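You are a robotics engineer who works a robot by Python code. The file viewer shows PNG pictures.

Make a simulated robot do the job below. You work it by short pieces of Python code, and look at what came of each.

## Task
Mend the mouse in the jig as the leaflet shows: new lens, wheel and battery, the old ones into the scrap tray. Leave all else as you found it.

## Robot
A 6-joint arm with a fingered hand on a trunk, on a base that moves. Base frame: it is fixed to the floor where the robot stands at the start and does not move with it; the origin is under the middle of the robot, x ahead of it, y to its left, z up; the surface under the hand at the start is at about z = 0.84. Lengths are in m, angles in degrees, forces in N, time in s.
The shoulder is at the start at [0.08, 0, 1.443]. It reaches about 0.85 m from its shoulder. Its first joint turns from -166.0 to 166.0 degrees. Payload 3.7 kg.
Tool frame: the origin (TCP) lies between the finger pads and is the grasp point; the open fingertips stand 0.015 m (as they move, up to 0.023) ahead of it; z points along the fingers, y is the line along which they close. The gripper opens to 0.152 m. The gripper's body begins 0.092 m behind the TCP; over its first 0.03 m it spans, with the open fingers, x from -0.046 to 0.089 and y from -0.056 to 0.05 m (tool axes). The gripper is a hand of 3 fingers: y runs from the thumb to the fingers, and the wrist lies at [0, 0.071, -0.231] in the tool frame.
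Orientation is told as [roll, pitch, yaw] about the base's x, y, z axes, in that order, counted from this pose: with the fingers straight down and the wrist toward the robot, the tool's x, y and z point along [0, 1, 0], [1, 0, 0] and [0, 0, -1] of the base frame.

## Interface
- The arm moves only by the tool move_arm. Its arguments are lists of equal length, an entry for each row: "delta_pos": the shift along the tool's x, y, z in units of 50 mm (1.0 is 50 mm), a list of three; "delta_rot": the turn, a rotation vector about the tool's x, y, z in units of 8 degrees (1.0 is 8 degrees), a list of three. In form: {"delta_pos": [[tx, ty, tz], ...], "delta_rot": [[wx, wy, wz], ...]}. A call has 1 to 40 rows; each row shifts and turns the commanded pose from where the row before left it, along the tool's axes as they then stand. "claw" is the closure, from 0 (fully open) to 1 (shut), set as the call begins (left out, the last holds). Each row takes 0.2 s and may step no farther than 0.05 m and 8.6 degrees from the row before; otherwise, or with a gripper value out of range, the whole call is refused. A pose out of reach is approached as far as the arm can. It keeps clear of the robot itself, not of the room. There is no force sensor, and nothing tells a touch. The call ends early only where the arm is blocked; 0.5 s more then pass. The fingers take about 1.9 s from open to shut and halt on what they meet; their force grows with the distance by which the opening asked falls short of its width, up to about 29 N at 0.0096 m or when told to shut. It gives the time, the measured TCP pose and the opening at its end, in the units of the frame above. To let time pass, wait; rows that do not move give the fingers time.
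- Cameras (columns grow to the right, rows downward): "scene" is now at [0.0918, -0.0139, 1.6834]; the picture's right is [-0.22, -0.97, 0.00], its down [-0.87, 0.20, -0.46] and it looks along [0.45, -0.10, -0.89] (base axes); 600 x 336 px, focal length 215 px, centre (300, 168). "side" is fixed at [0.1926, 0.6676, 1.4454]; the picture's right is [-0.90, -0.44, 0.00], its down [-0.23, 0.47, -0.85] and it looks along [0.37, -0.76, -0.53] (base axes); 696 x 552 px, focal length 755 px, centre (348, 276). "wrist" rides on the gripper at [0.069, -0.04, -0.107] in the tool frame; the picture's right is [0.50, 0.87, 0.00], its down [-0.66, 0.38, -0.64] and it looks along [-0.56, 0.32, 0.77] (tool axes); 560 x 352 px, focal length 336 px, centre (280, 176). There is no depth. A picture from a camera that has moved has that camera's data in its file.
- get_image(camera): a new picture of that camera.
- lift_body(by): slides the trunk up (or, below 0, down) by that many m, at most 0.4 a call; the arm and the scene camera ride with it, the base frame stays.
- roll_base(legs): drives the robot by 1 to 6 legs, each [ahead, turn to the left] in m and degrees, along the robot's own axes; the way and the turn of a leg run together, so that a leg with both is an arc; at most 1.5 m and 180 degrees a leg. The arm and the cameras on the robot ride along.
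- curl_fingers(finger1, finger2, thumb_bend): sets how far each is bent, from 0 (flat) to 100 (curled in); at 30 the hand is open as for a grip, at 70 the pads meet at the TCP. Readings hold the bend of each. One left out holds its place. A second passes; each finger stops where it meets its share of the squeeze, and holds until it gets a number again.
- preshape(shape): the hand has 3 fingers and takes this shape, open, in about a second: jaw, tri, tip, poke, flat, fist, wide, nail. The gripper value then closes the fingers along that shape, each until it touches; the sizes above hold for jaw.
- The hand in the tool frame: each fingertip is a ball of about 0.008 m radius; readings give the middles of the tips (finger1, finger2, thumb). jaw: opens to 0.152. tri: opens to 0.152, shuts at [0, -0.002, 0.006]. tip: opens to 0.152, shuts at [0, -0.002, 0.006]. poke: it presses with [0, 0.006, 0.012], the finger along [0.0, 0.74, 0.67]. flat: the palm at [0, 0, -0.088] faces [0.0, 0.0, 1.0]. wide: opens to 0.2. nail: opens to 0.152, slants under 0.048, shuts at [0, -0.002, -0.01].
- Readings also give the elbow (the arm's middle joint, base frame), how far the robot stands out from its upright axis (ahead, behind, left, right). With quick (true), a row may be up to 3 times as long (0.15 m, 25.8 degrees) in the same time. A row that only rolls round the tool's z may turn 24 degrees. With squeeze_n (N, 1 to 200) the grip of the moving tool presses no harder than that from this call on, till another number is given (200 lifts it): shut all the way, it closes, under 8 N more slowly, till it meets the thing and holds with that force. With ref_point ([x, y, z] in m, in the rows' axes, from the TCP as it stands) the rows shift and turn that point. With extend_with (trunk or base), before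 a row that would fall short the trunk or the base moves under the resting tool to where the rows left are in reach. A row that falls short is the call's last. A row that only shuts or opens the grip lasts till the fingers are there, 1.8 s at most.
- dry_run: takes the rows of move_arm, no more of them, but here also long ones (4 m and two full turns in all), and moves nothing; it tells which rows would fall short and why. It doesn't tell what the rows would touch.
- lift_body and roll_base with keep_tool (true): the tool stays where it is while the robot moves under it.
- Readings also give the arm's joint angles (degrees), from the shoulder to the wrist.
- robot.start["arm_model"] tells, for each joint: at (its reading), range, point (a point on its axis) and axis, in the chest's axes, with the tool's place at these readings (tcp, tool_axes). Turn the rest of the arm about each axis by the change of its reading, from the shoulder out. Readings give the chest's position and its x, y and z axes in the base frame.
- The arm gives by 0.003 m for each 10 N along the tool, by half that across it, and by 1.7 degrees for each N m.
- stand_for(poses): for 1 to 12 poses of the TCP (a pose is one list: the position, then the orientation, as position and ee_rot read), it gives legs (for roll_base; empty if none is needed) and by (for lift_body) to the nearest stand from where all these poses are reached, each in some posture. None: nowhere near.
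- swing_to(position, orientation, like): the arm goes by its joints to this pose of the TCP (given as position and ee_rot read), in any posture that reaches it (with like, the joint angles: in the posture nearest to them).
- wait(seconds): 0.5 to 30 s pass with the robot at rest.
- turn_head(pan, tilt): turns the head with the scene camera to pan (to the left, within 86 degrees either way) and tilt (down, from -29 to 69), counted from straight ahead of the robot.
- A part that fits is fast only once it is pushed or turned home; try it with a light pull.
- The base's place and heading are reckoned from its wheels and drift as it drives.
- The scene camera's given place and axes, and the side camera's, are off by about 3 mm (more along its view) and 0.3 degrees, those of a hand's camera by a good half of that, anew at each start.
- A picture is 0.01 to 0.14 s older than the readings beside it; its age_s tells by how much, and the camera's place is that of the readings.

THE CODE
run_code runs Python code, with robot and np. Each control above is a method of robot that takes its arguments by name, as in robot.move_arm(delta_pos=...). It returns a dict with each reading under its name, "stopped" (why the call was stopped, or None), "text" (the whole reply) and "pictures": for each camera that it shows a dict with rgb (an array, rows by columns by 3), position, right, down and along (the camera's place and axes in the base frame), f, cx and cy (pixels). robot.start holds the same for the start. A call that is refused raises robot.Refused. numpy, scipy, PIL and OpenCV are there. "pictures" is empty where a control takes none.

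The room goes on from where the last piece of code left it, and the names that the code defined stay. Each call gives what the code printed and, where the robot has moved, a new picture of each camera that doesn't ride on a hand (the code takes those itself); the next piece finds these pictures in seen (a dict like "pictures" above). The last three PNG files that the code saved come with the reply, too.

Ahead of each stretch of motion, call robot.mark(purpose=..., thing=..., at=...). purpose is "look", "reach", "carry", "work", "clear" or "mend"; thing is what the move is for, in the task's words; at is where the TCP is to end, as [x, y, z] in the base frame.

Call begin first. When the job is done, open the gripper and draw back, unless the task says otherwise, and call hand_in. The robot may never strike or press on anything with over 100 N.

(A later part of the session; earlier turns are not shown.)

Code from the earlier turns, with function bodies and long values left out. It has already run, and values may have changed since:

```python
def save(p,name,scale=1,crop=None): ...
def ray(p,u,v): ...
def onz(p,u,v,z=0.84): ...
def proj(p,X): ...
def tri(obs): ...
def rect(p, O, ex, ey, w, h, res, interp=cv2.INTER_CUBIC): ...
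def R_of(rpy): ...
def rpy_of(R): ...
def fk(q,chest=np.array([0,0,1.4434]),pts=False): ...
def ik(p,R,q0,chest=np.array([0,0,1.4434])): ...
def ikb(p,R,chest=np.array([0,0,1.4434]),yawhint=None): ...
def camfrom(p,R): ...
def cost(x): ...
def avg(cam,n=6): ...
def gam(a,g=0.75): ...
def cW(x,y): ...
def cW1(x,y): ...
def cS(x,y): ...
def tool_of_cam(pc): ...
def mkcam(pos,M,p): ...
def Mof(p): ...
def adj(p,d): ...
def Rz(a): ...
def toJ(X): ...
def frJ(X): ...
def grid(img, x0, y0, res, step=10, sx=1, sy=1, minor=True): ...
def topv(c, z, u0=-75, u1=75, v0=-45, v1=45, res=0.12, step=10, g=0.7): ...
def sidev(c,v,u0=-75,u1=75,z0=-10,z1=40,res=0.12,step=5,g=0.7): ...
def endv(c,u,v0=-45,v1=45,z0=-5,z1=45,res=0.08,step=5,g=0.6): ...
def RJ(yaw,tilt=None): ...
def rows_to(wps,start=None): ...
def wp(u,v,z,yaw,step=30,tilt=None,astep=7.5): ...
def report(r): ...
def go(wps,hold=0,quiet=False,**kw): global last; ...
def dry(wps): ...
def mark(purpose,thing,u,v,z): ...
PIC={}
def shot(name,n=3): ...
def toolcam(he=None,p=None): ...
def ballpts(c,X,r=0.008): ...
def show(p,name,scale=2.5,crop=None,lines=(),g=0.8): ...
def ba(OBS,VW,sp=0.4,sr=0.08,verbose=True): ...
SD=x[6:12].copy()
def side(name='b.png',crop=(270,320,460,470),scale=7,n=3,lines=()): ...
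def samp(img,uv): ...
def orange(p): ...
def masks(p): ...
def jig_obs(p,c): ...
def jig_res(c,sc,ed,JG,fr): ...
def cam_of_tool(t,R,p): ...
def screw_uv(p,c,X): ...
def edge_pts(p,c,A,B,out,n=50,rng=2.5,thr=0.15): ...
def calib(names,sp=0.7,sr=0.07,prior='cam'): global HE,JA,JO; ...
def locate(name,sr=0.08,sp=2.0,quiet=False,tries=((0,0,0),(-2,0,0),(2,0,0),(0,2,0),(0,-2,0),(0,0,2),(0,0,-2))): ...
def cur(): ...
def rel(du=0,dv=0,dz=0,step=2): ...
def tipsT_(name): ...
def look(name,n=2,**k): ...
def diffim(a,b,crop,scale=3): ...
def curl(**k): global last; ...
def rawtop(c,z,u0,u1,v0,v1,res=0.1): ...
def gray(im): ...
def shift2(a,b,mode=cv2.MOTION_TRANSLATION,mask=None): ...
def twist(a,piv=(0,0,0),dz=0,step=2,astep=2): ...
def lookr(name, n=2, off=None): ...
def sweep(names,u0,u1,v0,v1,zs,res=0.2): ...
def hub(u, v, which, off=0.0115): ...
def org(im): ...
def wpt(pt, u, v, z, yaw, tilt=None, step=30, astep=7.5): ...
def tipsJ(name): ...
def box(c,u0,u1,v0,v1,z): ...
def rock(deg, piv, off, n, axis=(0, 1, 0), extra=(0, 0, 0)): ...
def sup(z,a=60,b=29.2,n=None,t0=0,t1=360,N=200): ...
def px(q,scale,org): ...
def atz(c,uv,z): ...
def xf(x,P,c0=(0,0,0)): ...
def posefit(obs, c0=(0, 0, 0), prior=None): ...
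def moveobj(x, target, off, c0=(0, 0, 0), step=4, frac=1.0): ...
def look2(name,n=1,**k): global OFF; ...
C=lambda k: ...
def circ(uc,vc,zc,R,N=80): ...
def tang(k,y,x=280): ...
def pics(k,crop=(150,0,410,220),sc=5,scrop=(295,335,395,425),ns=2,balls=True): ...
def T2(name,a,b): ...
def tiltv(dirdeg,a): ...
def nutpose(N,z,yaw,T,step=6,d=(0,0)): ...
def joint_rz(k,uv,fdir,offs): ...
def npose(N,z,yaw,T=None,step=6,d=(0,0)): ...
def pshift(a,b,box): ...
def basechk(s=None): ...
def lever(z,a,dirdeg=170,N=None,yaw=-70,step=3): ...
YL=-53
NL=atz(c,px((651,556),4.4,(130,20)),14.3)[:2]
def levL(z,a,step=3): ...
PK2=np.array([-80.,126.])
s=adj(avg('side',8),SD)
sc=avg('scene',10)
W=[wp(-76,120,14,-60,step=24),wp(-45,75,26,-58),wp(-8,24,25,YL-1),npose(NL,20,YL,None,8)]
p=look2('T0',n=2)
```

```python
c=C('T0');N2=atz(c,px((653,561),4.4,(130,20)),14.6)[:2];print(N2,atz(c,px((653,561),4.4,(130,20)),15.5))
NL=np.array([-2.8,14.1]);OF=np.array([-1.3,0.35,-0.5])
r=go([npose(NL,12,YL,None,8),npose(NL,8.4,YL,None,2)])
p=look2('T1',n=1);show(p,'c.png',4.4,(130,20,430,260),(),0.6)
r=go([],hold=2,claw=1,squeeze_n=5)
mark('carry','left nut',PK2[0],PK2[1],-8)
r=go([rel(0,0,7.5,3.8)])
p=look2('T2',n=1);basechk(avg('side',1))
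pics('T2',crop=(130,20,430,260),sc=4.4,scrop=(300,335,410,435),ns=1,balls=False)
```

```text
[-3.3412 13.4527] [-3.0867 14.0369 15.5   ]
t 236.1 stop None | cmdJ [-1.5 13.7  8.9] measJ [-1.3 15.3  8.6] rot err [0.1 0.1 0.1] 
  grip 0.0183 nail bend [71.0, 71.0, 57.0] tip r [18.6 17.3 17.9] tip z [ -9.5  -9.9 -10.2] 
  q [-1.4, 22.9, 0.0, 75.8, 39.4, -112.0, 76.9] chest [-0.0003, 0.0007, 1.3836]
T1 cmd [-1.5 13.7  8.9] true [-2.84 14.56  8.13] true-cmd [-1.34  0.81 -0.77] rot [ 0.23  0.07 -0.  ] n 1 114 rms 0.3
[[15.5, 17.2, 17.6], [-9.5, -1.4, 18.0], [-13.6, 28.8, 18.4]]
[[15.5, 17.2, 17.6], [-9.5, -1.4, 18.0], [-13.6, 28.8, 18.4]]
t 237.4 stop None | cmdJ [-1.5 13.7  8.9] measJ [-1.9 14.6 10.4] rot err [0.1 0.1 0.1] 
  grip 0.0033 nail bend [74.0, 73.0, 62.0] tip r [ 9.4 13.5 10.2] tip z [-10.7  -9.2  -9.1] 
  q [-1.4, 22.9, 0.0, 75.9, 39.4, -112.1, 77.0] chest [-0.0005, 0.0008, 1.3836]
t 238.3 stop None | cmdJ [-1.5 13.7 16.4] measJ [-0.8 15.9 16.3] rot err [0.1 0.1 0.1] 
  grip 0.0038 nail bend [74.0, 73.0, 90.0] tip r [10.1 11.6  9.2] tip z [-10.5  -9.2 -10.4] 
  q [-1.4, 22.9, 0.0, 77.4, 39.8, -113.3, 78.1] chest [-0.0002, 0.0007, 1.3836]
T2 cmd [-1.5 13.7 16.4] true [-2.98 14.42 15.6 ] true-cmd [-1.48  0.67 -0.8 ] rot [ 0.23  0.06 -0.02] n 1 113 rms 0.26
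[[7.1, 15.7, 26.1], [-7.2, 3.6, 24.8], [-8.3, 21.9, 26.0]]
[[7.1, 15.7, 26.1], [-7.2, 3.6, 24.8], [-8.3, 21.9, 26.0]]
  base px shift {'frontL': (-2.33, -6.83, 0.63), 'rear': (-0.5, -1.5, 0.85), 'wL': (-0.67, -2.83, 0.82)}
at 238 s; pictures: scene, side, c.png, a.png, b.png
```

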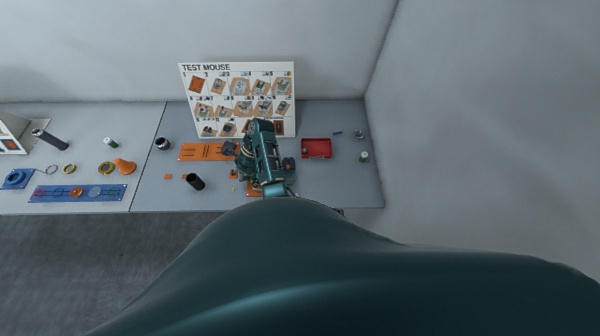

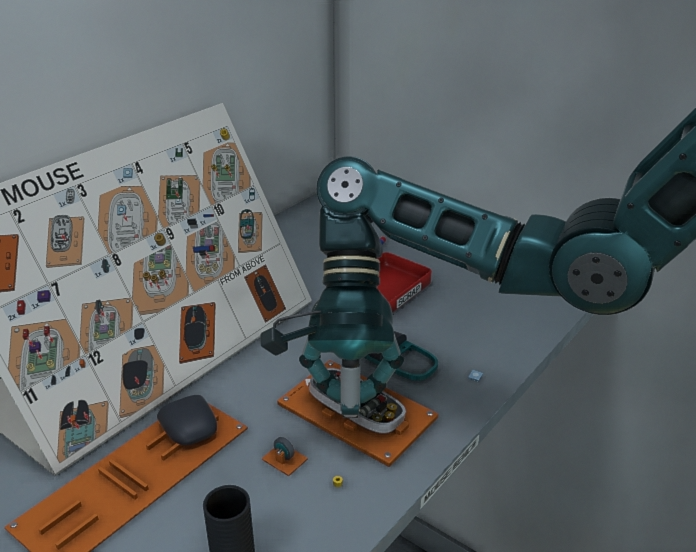

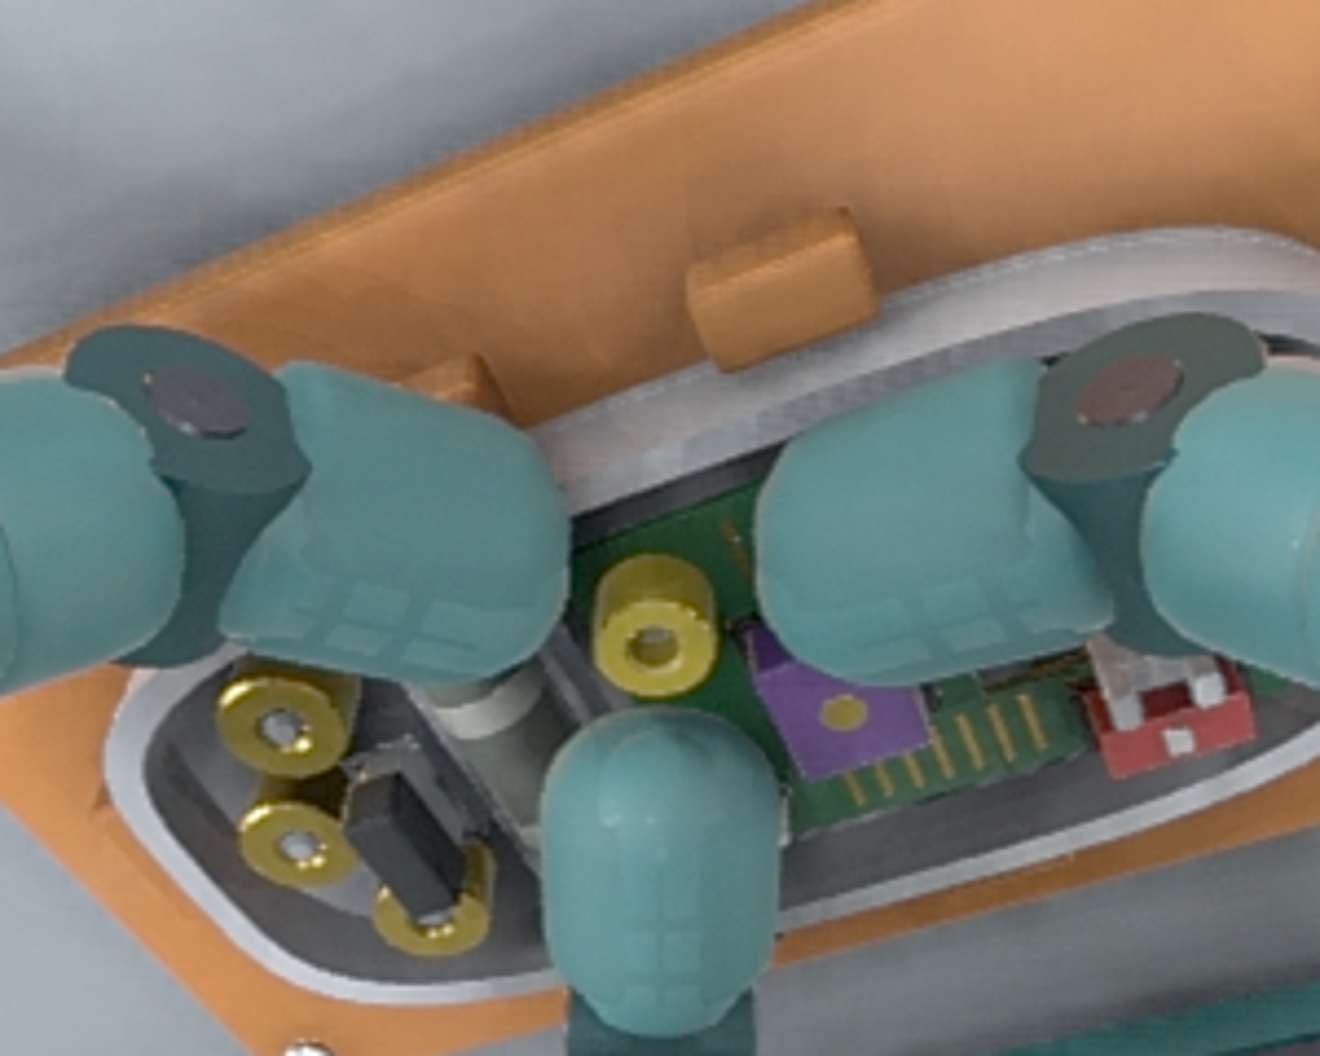

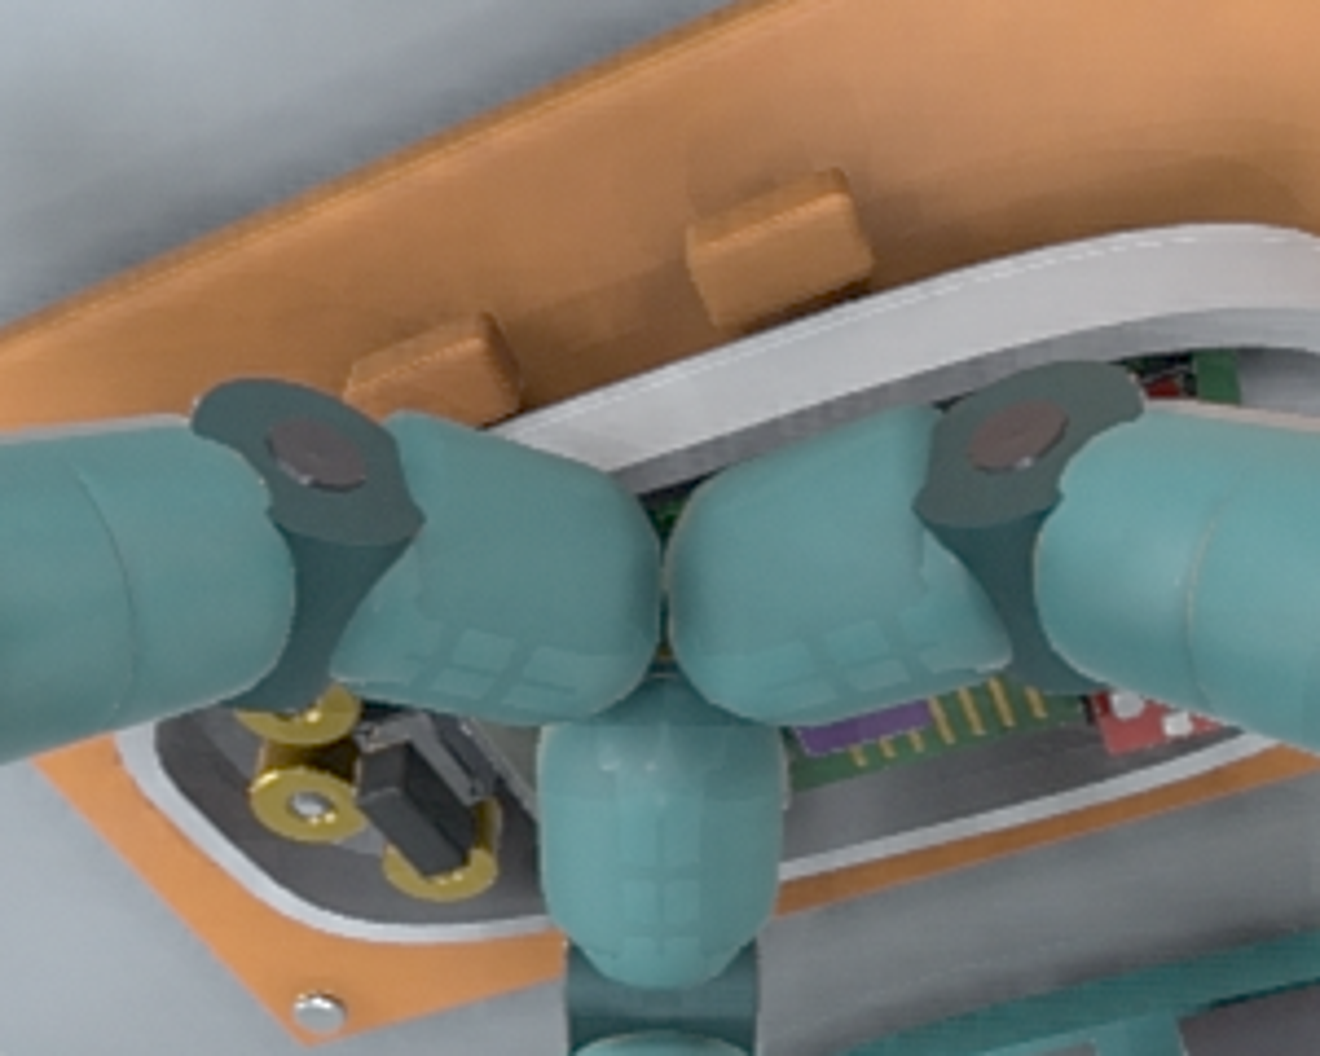

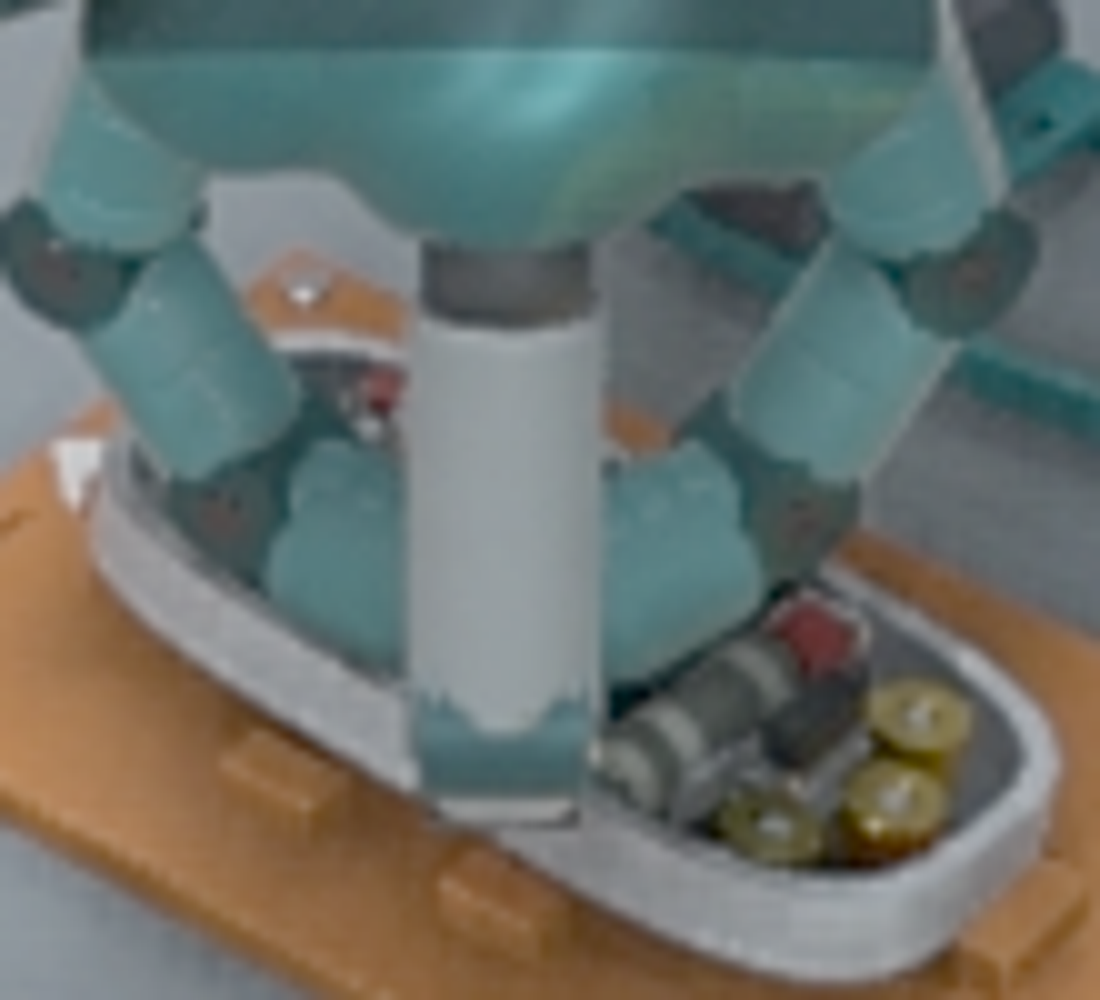

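```python
mark('mend','left nut',NL[0]+1,NL[1],9)
r=go([rel(0,0,-7.6,2.6)])
basechk(avg('side',1))
p=look2('T3',n=1)
pics('T3',crop=(130,20,430,260),sc=4.4,scrop=(300,335,410,435),ns=1,balls=False)
```

```text
t 239.5 stop None | cmdJ [-1.5 13.7  8.8] measJ [-1.8 14.2  8.8] rot err [ 0.1 -0.1  0.1] 
  grip 0.004 nail bend [74.0, 74.0, 90.0] tip r [10.1 11.2  9.2] tip z [-10.5  -9.9 -10.4] 
  q [-1.4, 23.0, 0.0, 75.8, 39.4, -112.0, 76.9] chest [-0.0014, 0.0004, 1.3847]
  base px shift {'frontL': (-4.0, -4.17, 0.61), 'rear': (-1.17, 0.67, 0.94), 'wL': (-1.17, 0.67, 0.78)}
T3 cmd [-1.5 13.7  8.8] true [-2.71 14.53  8.88] true-cmd [-1.21  0.78  0.08] rot [ 0.25  0.   -0.01] n 1 117 rms 0.3
[[7.3, 15.8, 19.4], [-6.4, 3.9, 18.7], [-8.0, 22.0, 19.3]]
[[7.3, 15.8, 19.4], [-6.4, 3.9, 18.7], [-8.0, 22.0, 19.3]]
at 240 s; pictures: scene, side, a.png, b.png
```

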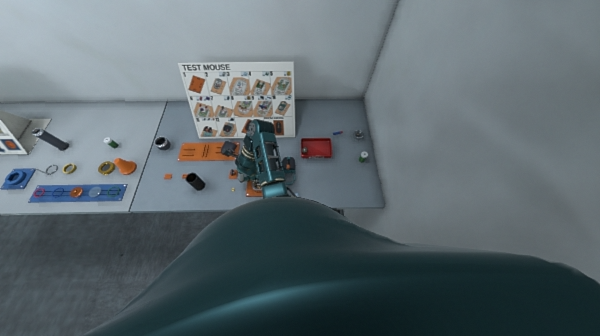

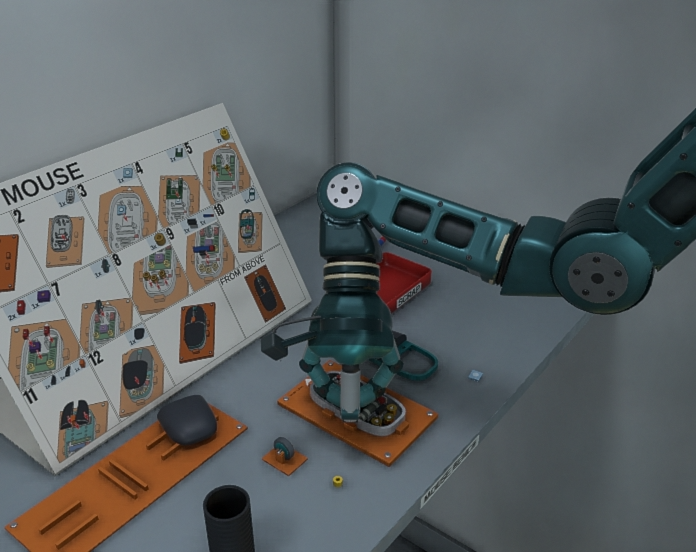

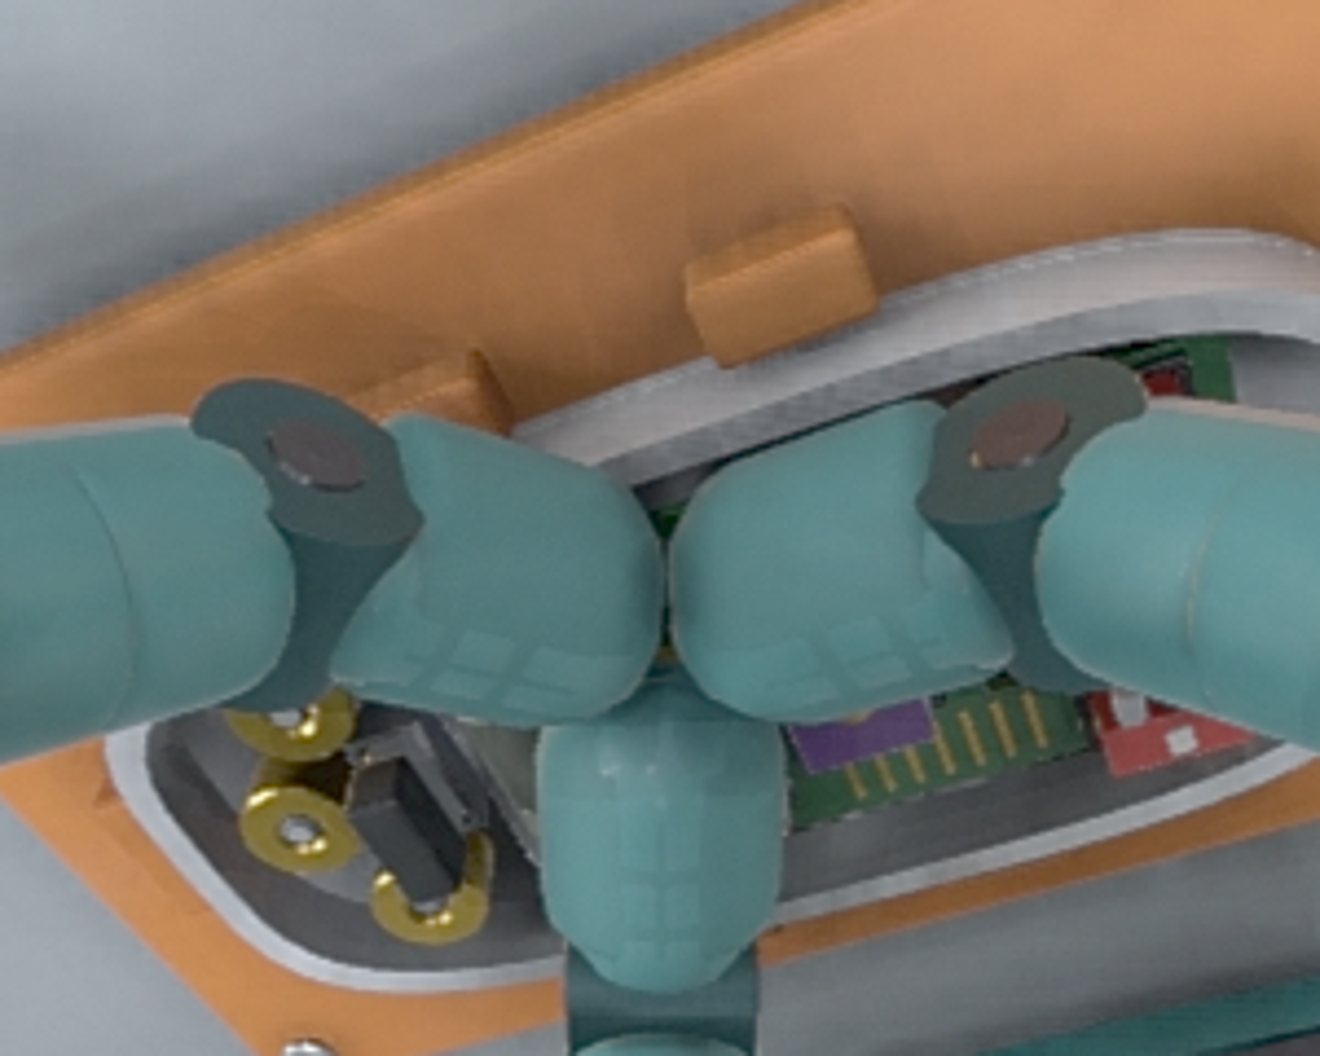

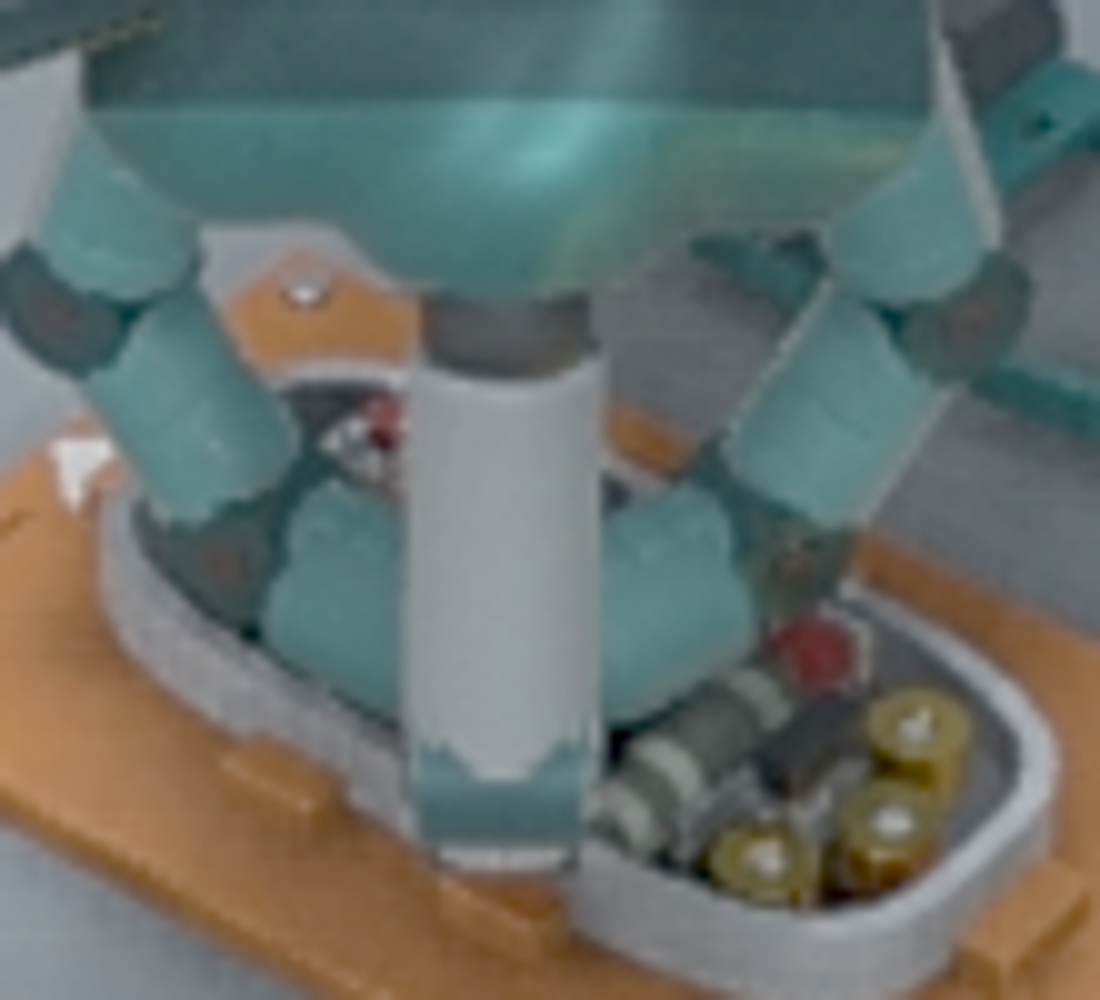

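```python
mark('work','left nut',NL[0]+1,NL[1],15)
NL=np.array([-2.6,13.6])
r=go([levL(7.9,4),levL(6.9,8),levL(6.2,11.5)])
p=look2('T4',n=1)
r=go([levL(11.7,8,6),levL(15,3,4),levL(18,1,5)],squeeze_n=3)
p=look2('T5',n=1);basechk(avg('side',1))
pics('T5',crop=(130,20,430,260),sc=4.4,scrop=(300,335,410,435),ns=1,balls=False)
show(PIC['T5'],'c.png',10,(240,110,320,190),(),0.5)
```

```text
t 241.2 stop None | cmdJ [-1.3 13.2  6.2] measJ [-0.8 14.2 11.5] rot err [ 0.1 -1.   0.3] 
  grip 0.004 nail bend [74.0, 74.0, 90.0] tip r [10.1 11.2 10.4] tip z [-10.5  -9.9 -10.3] 
  q [-0.9, 32.0, 0.0, 58.6, 40.8, -114.3, 78.1] chest [-0.0021, -0.0006, 1.3862]
T4 cmd [-1.3 13.2  6.2] true [-2.13 14.2  11.55] true-cmd [-0.83  0.95  5.35] rot [ 0.04 -0.72  0.01] n 0 109 rms 0.33
[[9.7, 15.7, 20.0], [-3.9, 3.9, 22.2], [-6.7, 22.5, 22.7]]
[[9.7, 15.7, 20.0], [-3.9, 3.9, 22.2], [-6.7, 22.5, 22.7]]
t 246.7 stop None | cmdJ [-1.3 13.3 18. ] measJ [-0.4 14.2 19.1] rot err [ 0.1 -0.3 -0. ] 
  grip 0.003 nail bend [74.0, 74.0, 90.0] tip r [10.1 11.2  9. ] tip z [-10.5  -9.9 -10.9] 
  q [-1.3, 23.5, 0.0, 77.0, 40.1, -114.0, 78.6] chest [-0.0011, -0.0004, 1.3846]
T5 cmd [-1.3 13.3 18. ] true [-2.67 13.66 18.33] true-cmd [-1.37  0.41  0.33] rot [ 0.06 -0.07 -0.12] n 1 111 rms 0.32
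[[7.5, 15.0, 28.7], [-6.2, 3.1, 28.3], [-8.5, 20.4, 29.3]]
[[7.5, 15.0, 28.7], [-6.2, 3.1, 28.3], [-8.5, 20.4, 29.3]]
  base px shift {'frontL': (0.33, -0.5, 0.75), 'rear': (-0.83, 0.33, 0.94), 'wL': (-1.5, 0.5, 0.8)}
at 247 s; pictures: scene, side, a.png, b.png, c.png
```

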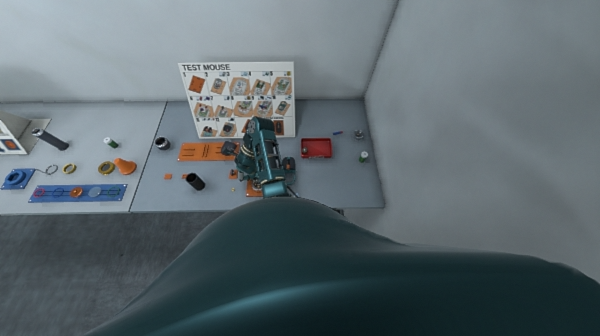

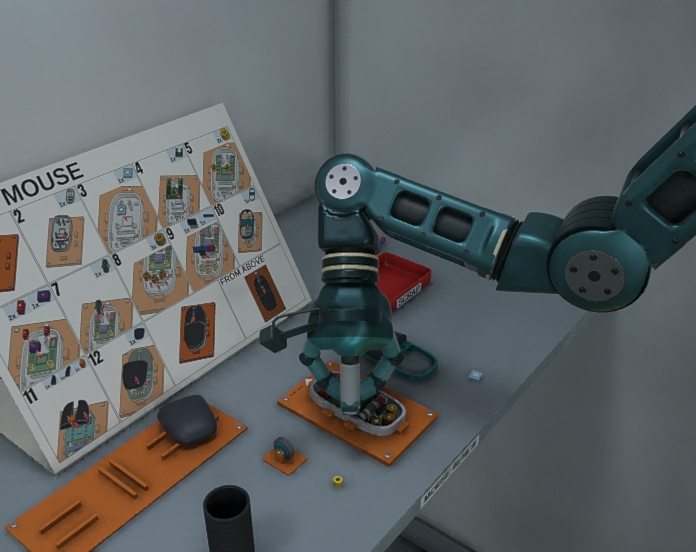

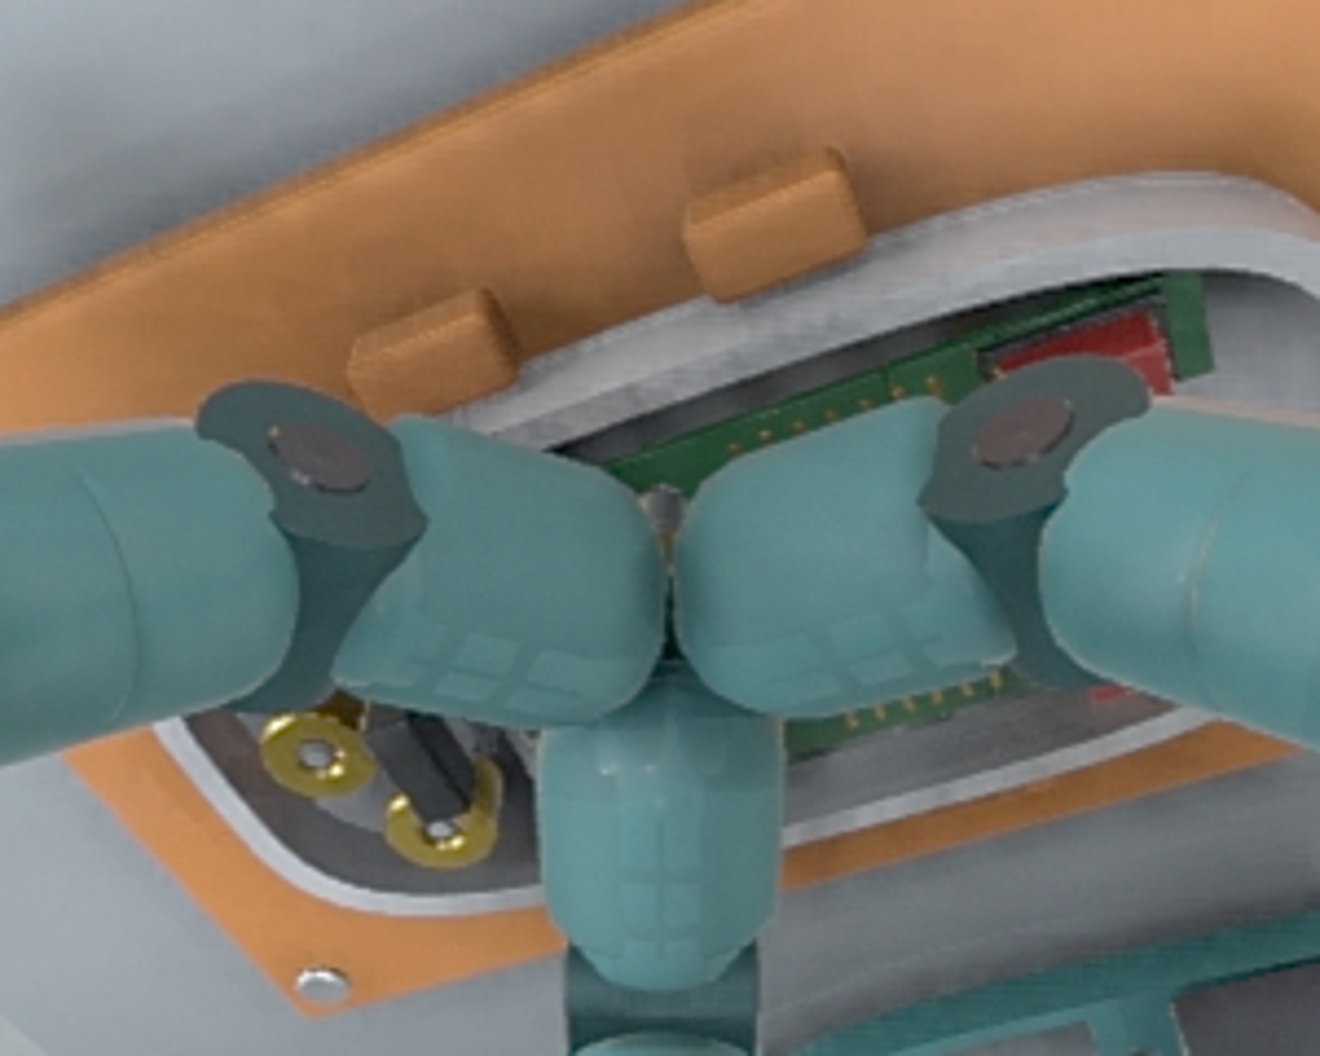

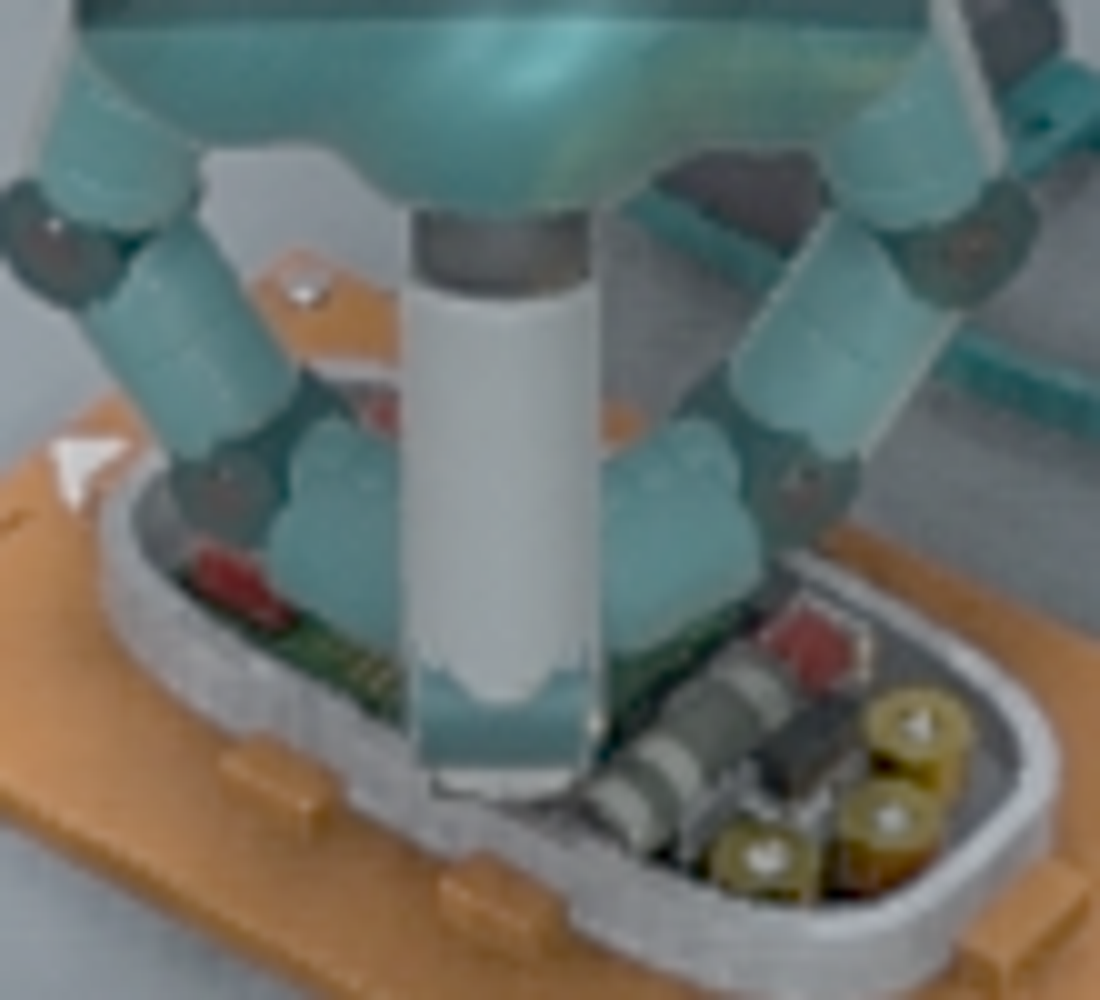

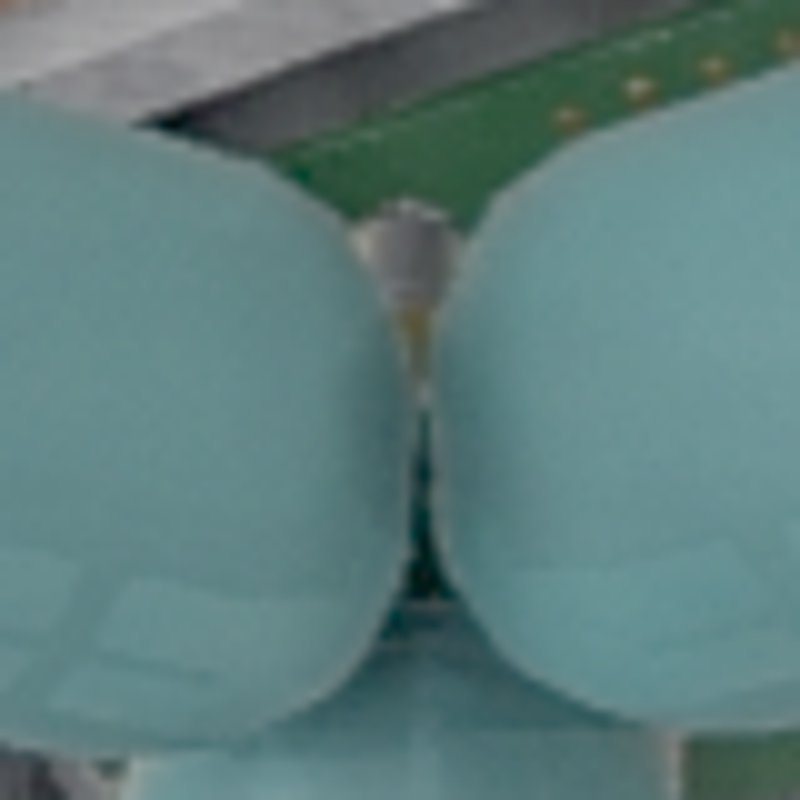

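```python
mark('carry','left nut',PK2[0],PK2[1],-8)
W=[wp(-6,20,22,YL-1),wp(-38,68,21,-62),wp(-74,118,8,-70),wp(PK2[0],PK2[1],-3,-70,step=8)]
r=go(W)
p=lookr('T6',n=1);show(p,'a.png',4.4,(130,20,430,260),(),0.6)
if r['grip_width']>0.0015:
    r=go([wp(PK2[0],PK2[1],-8.3,-70,step=2.7)])
    r=go([],hold=2,claw=0.875)
    p=lookr('T7',n=1);show(p,'b.png',4.4,(130,20,430,260),(),0.6)
```

```text
t 248.8 stop None | cmdJ [-80. 126.  -3.] measJ [-80.  127.9  -3.5] rot err [ 0.  -0.   0.2] 
  grip 0.0032 nail bend [74.0, 74.0, 90.0] tip r [10.1 11.2  9. ] tip z [-10.5  -9.9 -10.9] 
  q [-20.2, 13.6, 0.0, 87.7, 39.1, -91.2, 106.2] chest [-0.001, -0.0003, 1.3846]
T6 cam TCP [-80.4 127.   -3.2] read [-80.  127.9  -3.5] cmd [-80. 126.  -3.]
t 249.7 stop None | cmdJ [-80.  126.   -8.3] measJ [-80.4 126.4  -7.4] rot err [ 0.  -0.   0.2] 
  grip 0.0036 nail bend [74.0, 74.0, 90.0] tip r [10.1 11.2  9. ] tip z [-10.5  -9.9 -10.9] 
  q [-20.1, 13.5, 0.0, 86.8, 39.2, -90.5, 105.5] chest [-0.0013, -0.0008, 1.3847]
t 251.1 stop None | cmdJ [-80.  126.   -8.3] measJ [-80.3 127.2  -7.5] rot err [ 0.  -0.   0.2] 
  grip 0.019 nail bend [71.0, 71.0, 57.0] tip r [17.1 17.8 18. ] tip z [ -9.4  -9.8 -10. ] 
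  q [-20.1, 13.5, 0.0, 86.6, 39.1, -90.4, 105.4] chest [-0.0009, -0.0005, 1.3846]
T7 cam TCP [-80.9 125.5  -8.5] read [-80.3 127.2  -7.5] cmd [-80.  126.   -8.3]
at 251 s; pictures: scene, side, a.png, b.png
```

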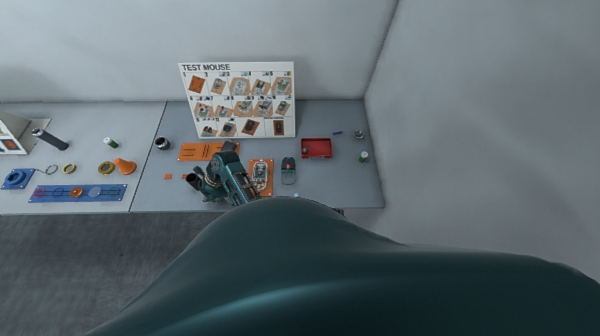

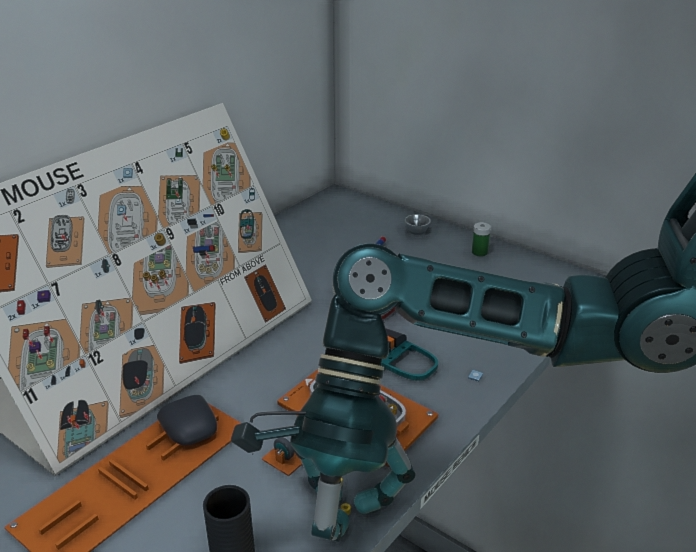

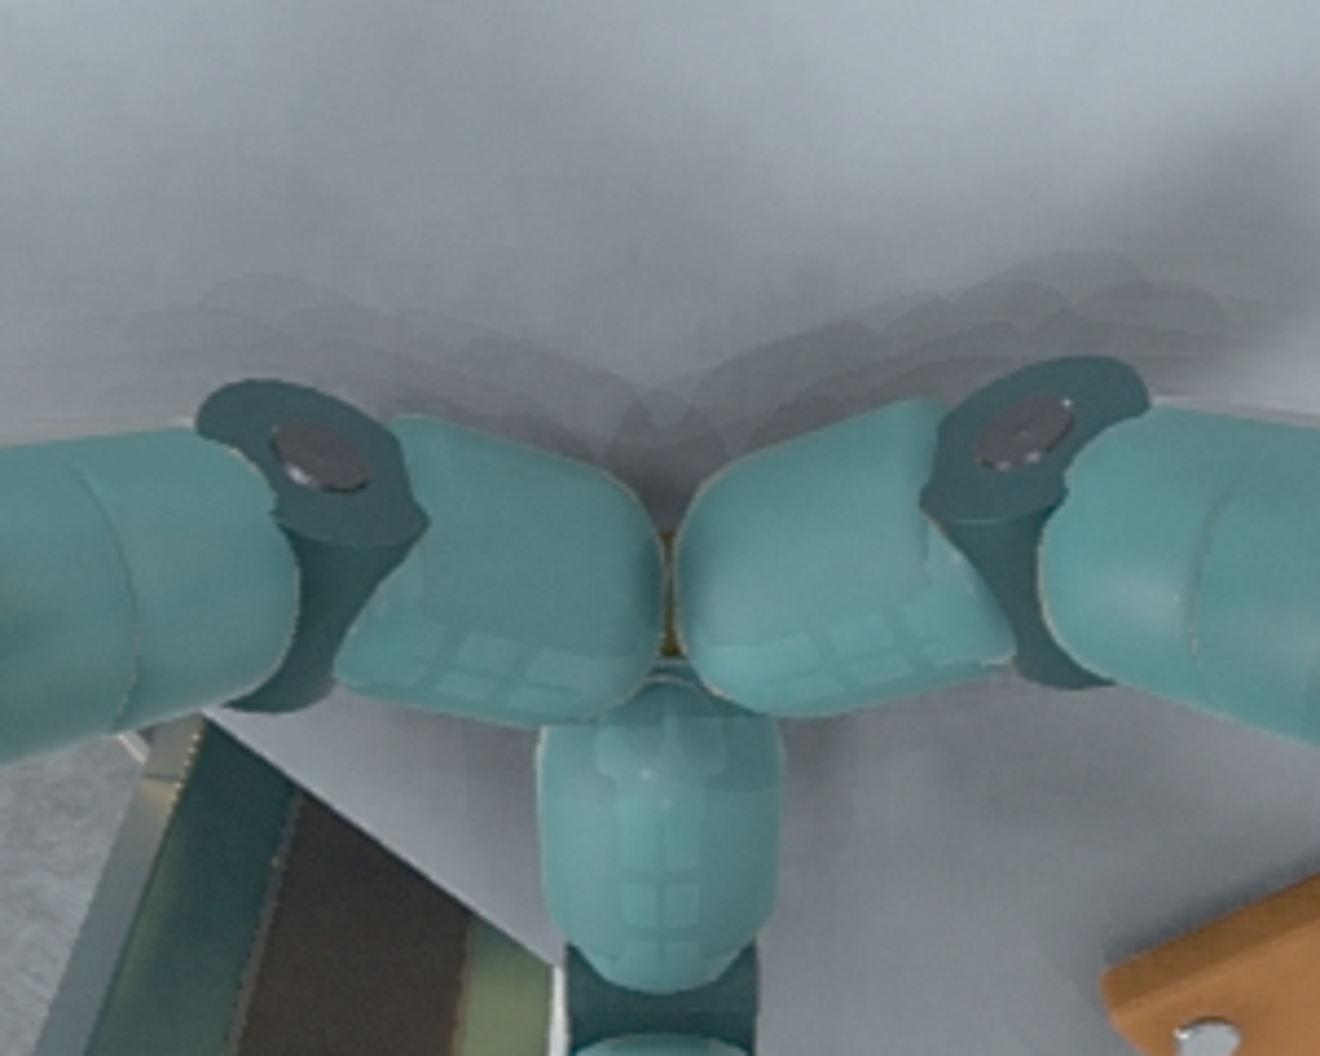

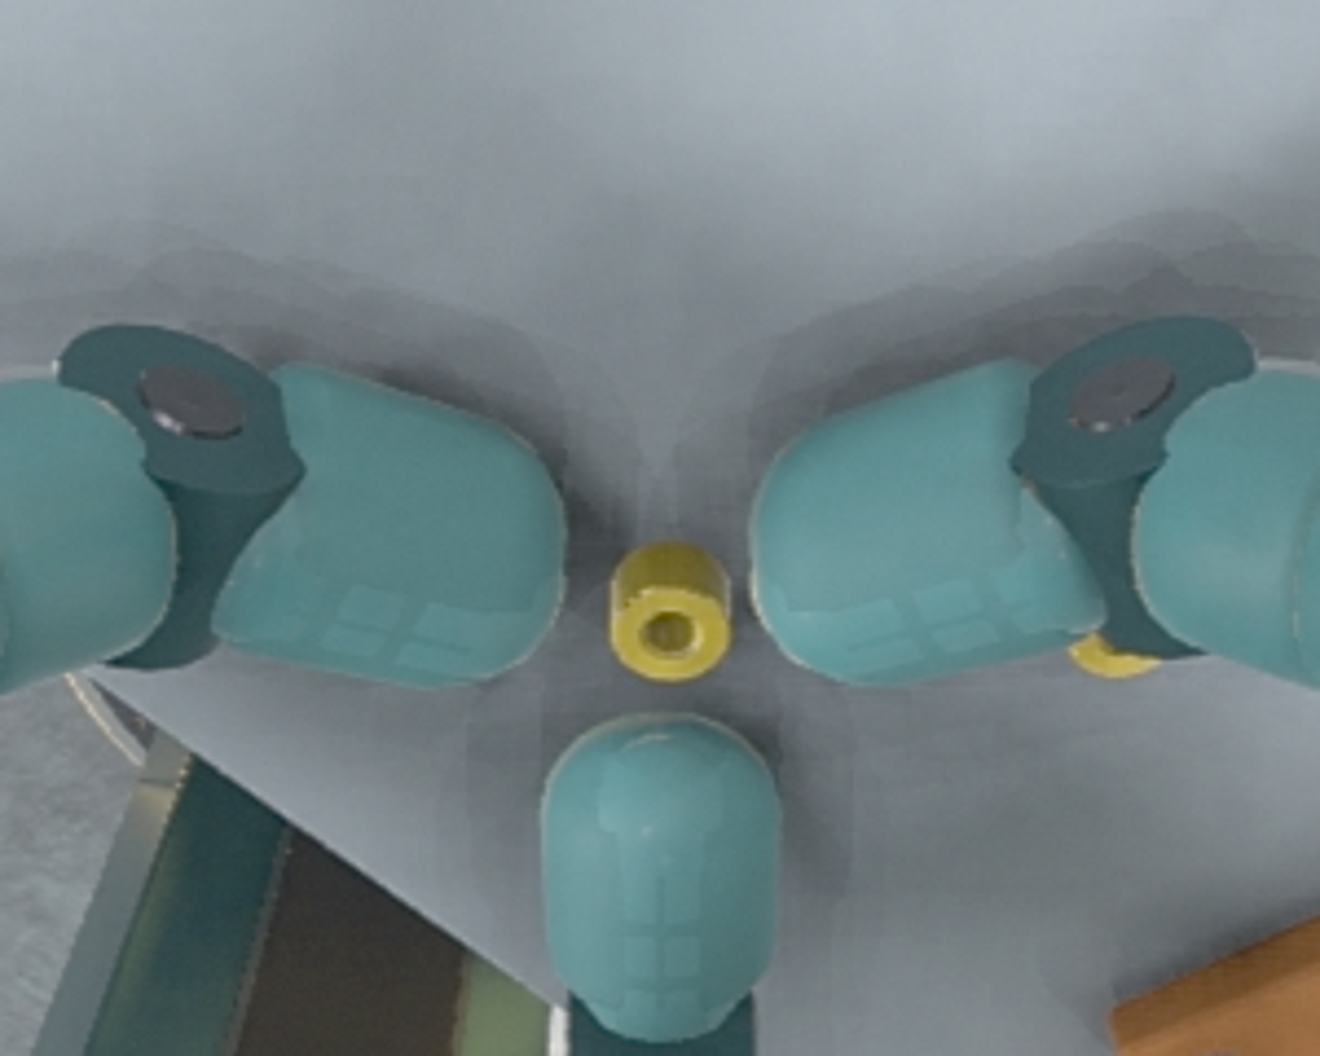

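```python
mark('clear','left nut',PK2[0],PK2[1],12)
r=go([wp(PK2[0],PK2[1],6,-70,step=15)],quiet=True)
mark('reach','circuit board',12.5,-0.5,10.5)
SP=np.array([11.5,-0.2]);OF=np.array([-1.1,0.9,-0.6])
W=[wp(-62,102,22,-80),wp(-10,28,30,-108),npose(SP,24,-120,None,14)]
r=go(W,claw=0.85)
p=look2('U0',n=3)
pics('U0',crop=(130,0,430,240),sc=4.4,scrop=(300,335,410,435),balls=False)
```

```text
t 253.8 stop None | cmdJ [12.6 -1.1 24.6] measJ [13.6 -2.2 25.8] rot err [ 0.3 -0.2  0.3] 
  grip 0.0229 nail bend [70.0, 70.0, 56.0] tip r [19.4 20.4 20.2] tip z [-10.  -10.7  -9.6] 
  q [-0.3, 11.3, 0.0, 96.8, 29.4, -80.0, 134.0] chest [-0.0009, -0.0009, 1.3846]
U0 cmd [12.6 -1.1 24.6] true [12.1  -0.61 24.62] true-cmd [-0.5   0.49  0.02] rot [ 0.18 -0.04  0.14] n 0 89 rms 0.38
[[21.6, -17.5, 34.6], [-8.3, -0.8, 35.3], [21.9, 17.0, 34.3]]
[[21.6, -17.5, 34.6], [-8.3, -0.8, 35.3], [21.9, 17.0, 34.3]]
at 254 s; pictures: scene, side, a.png, b.png
```

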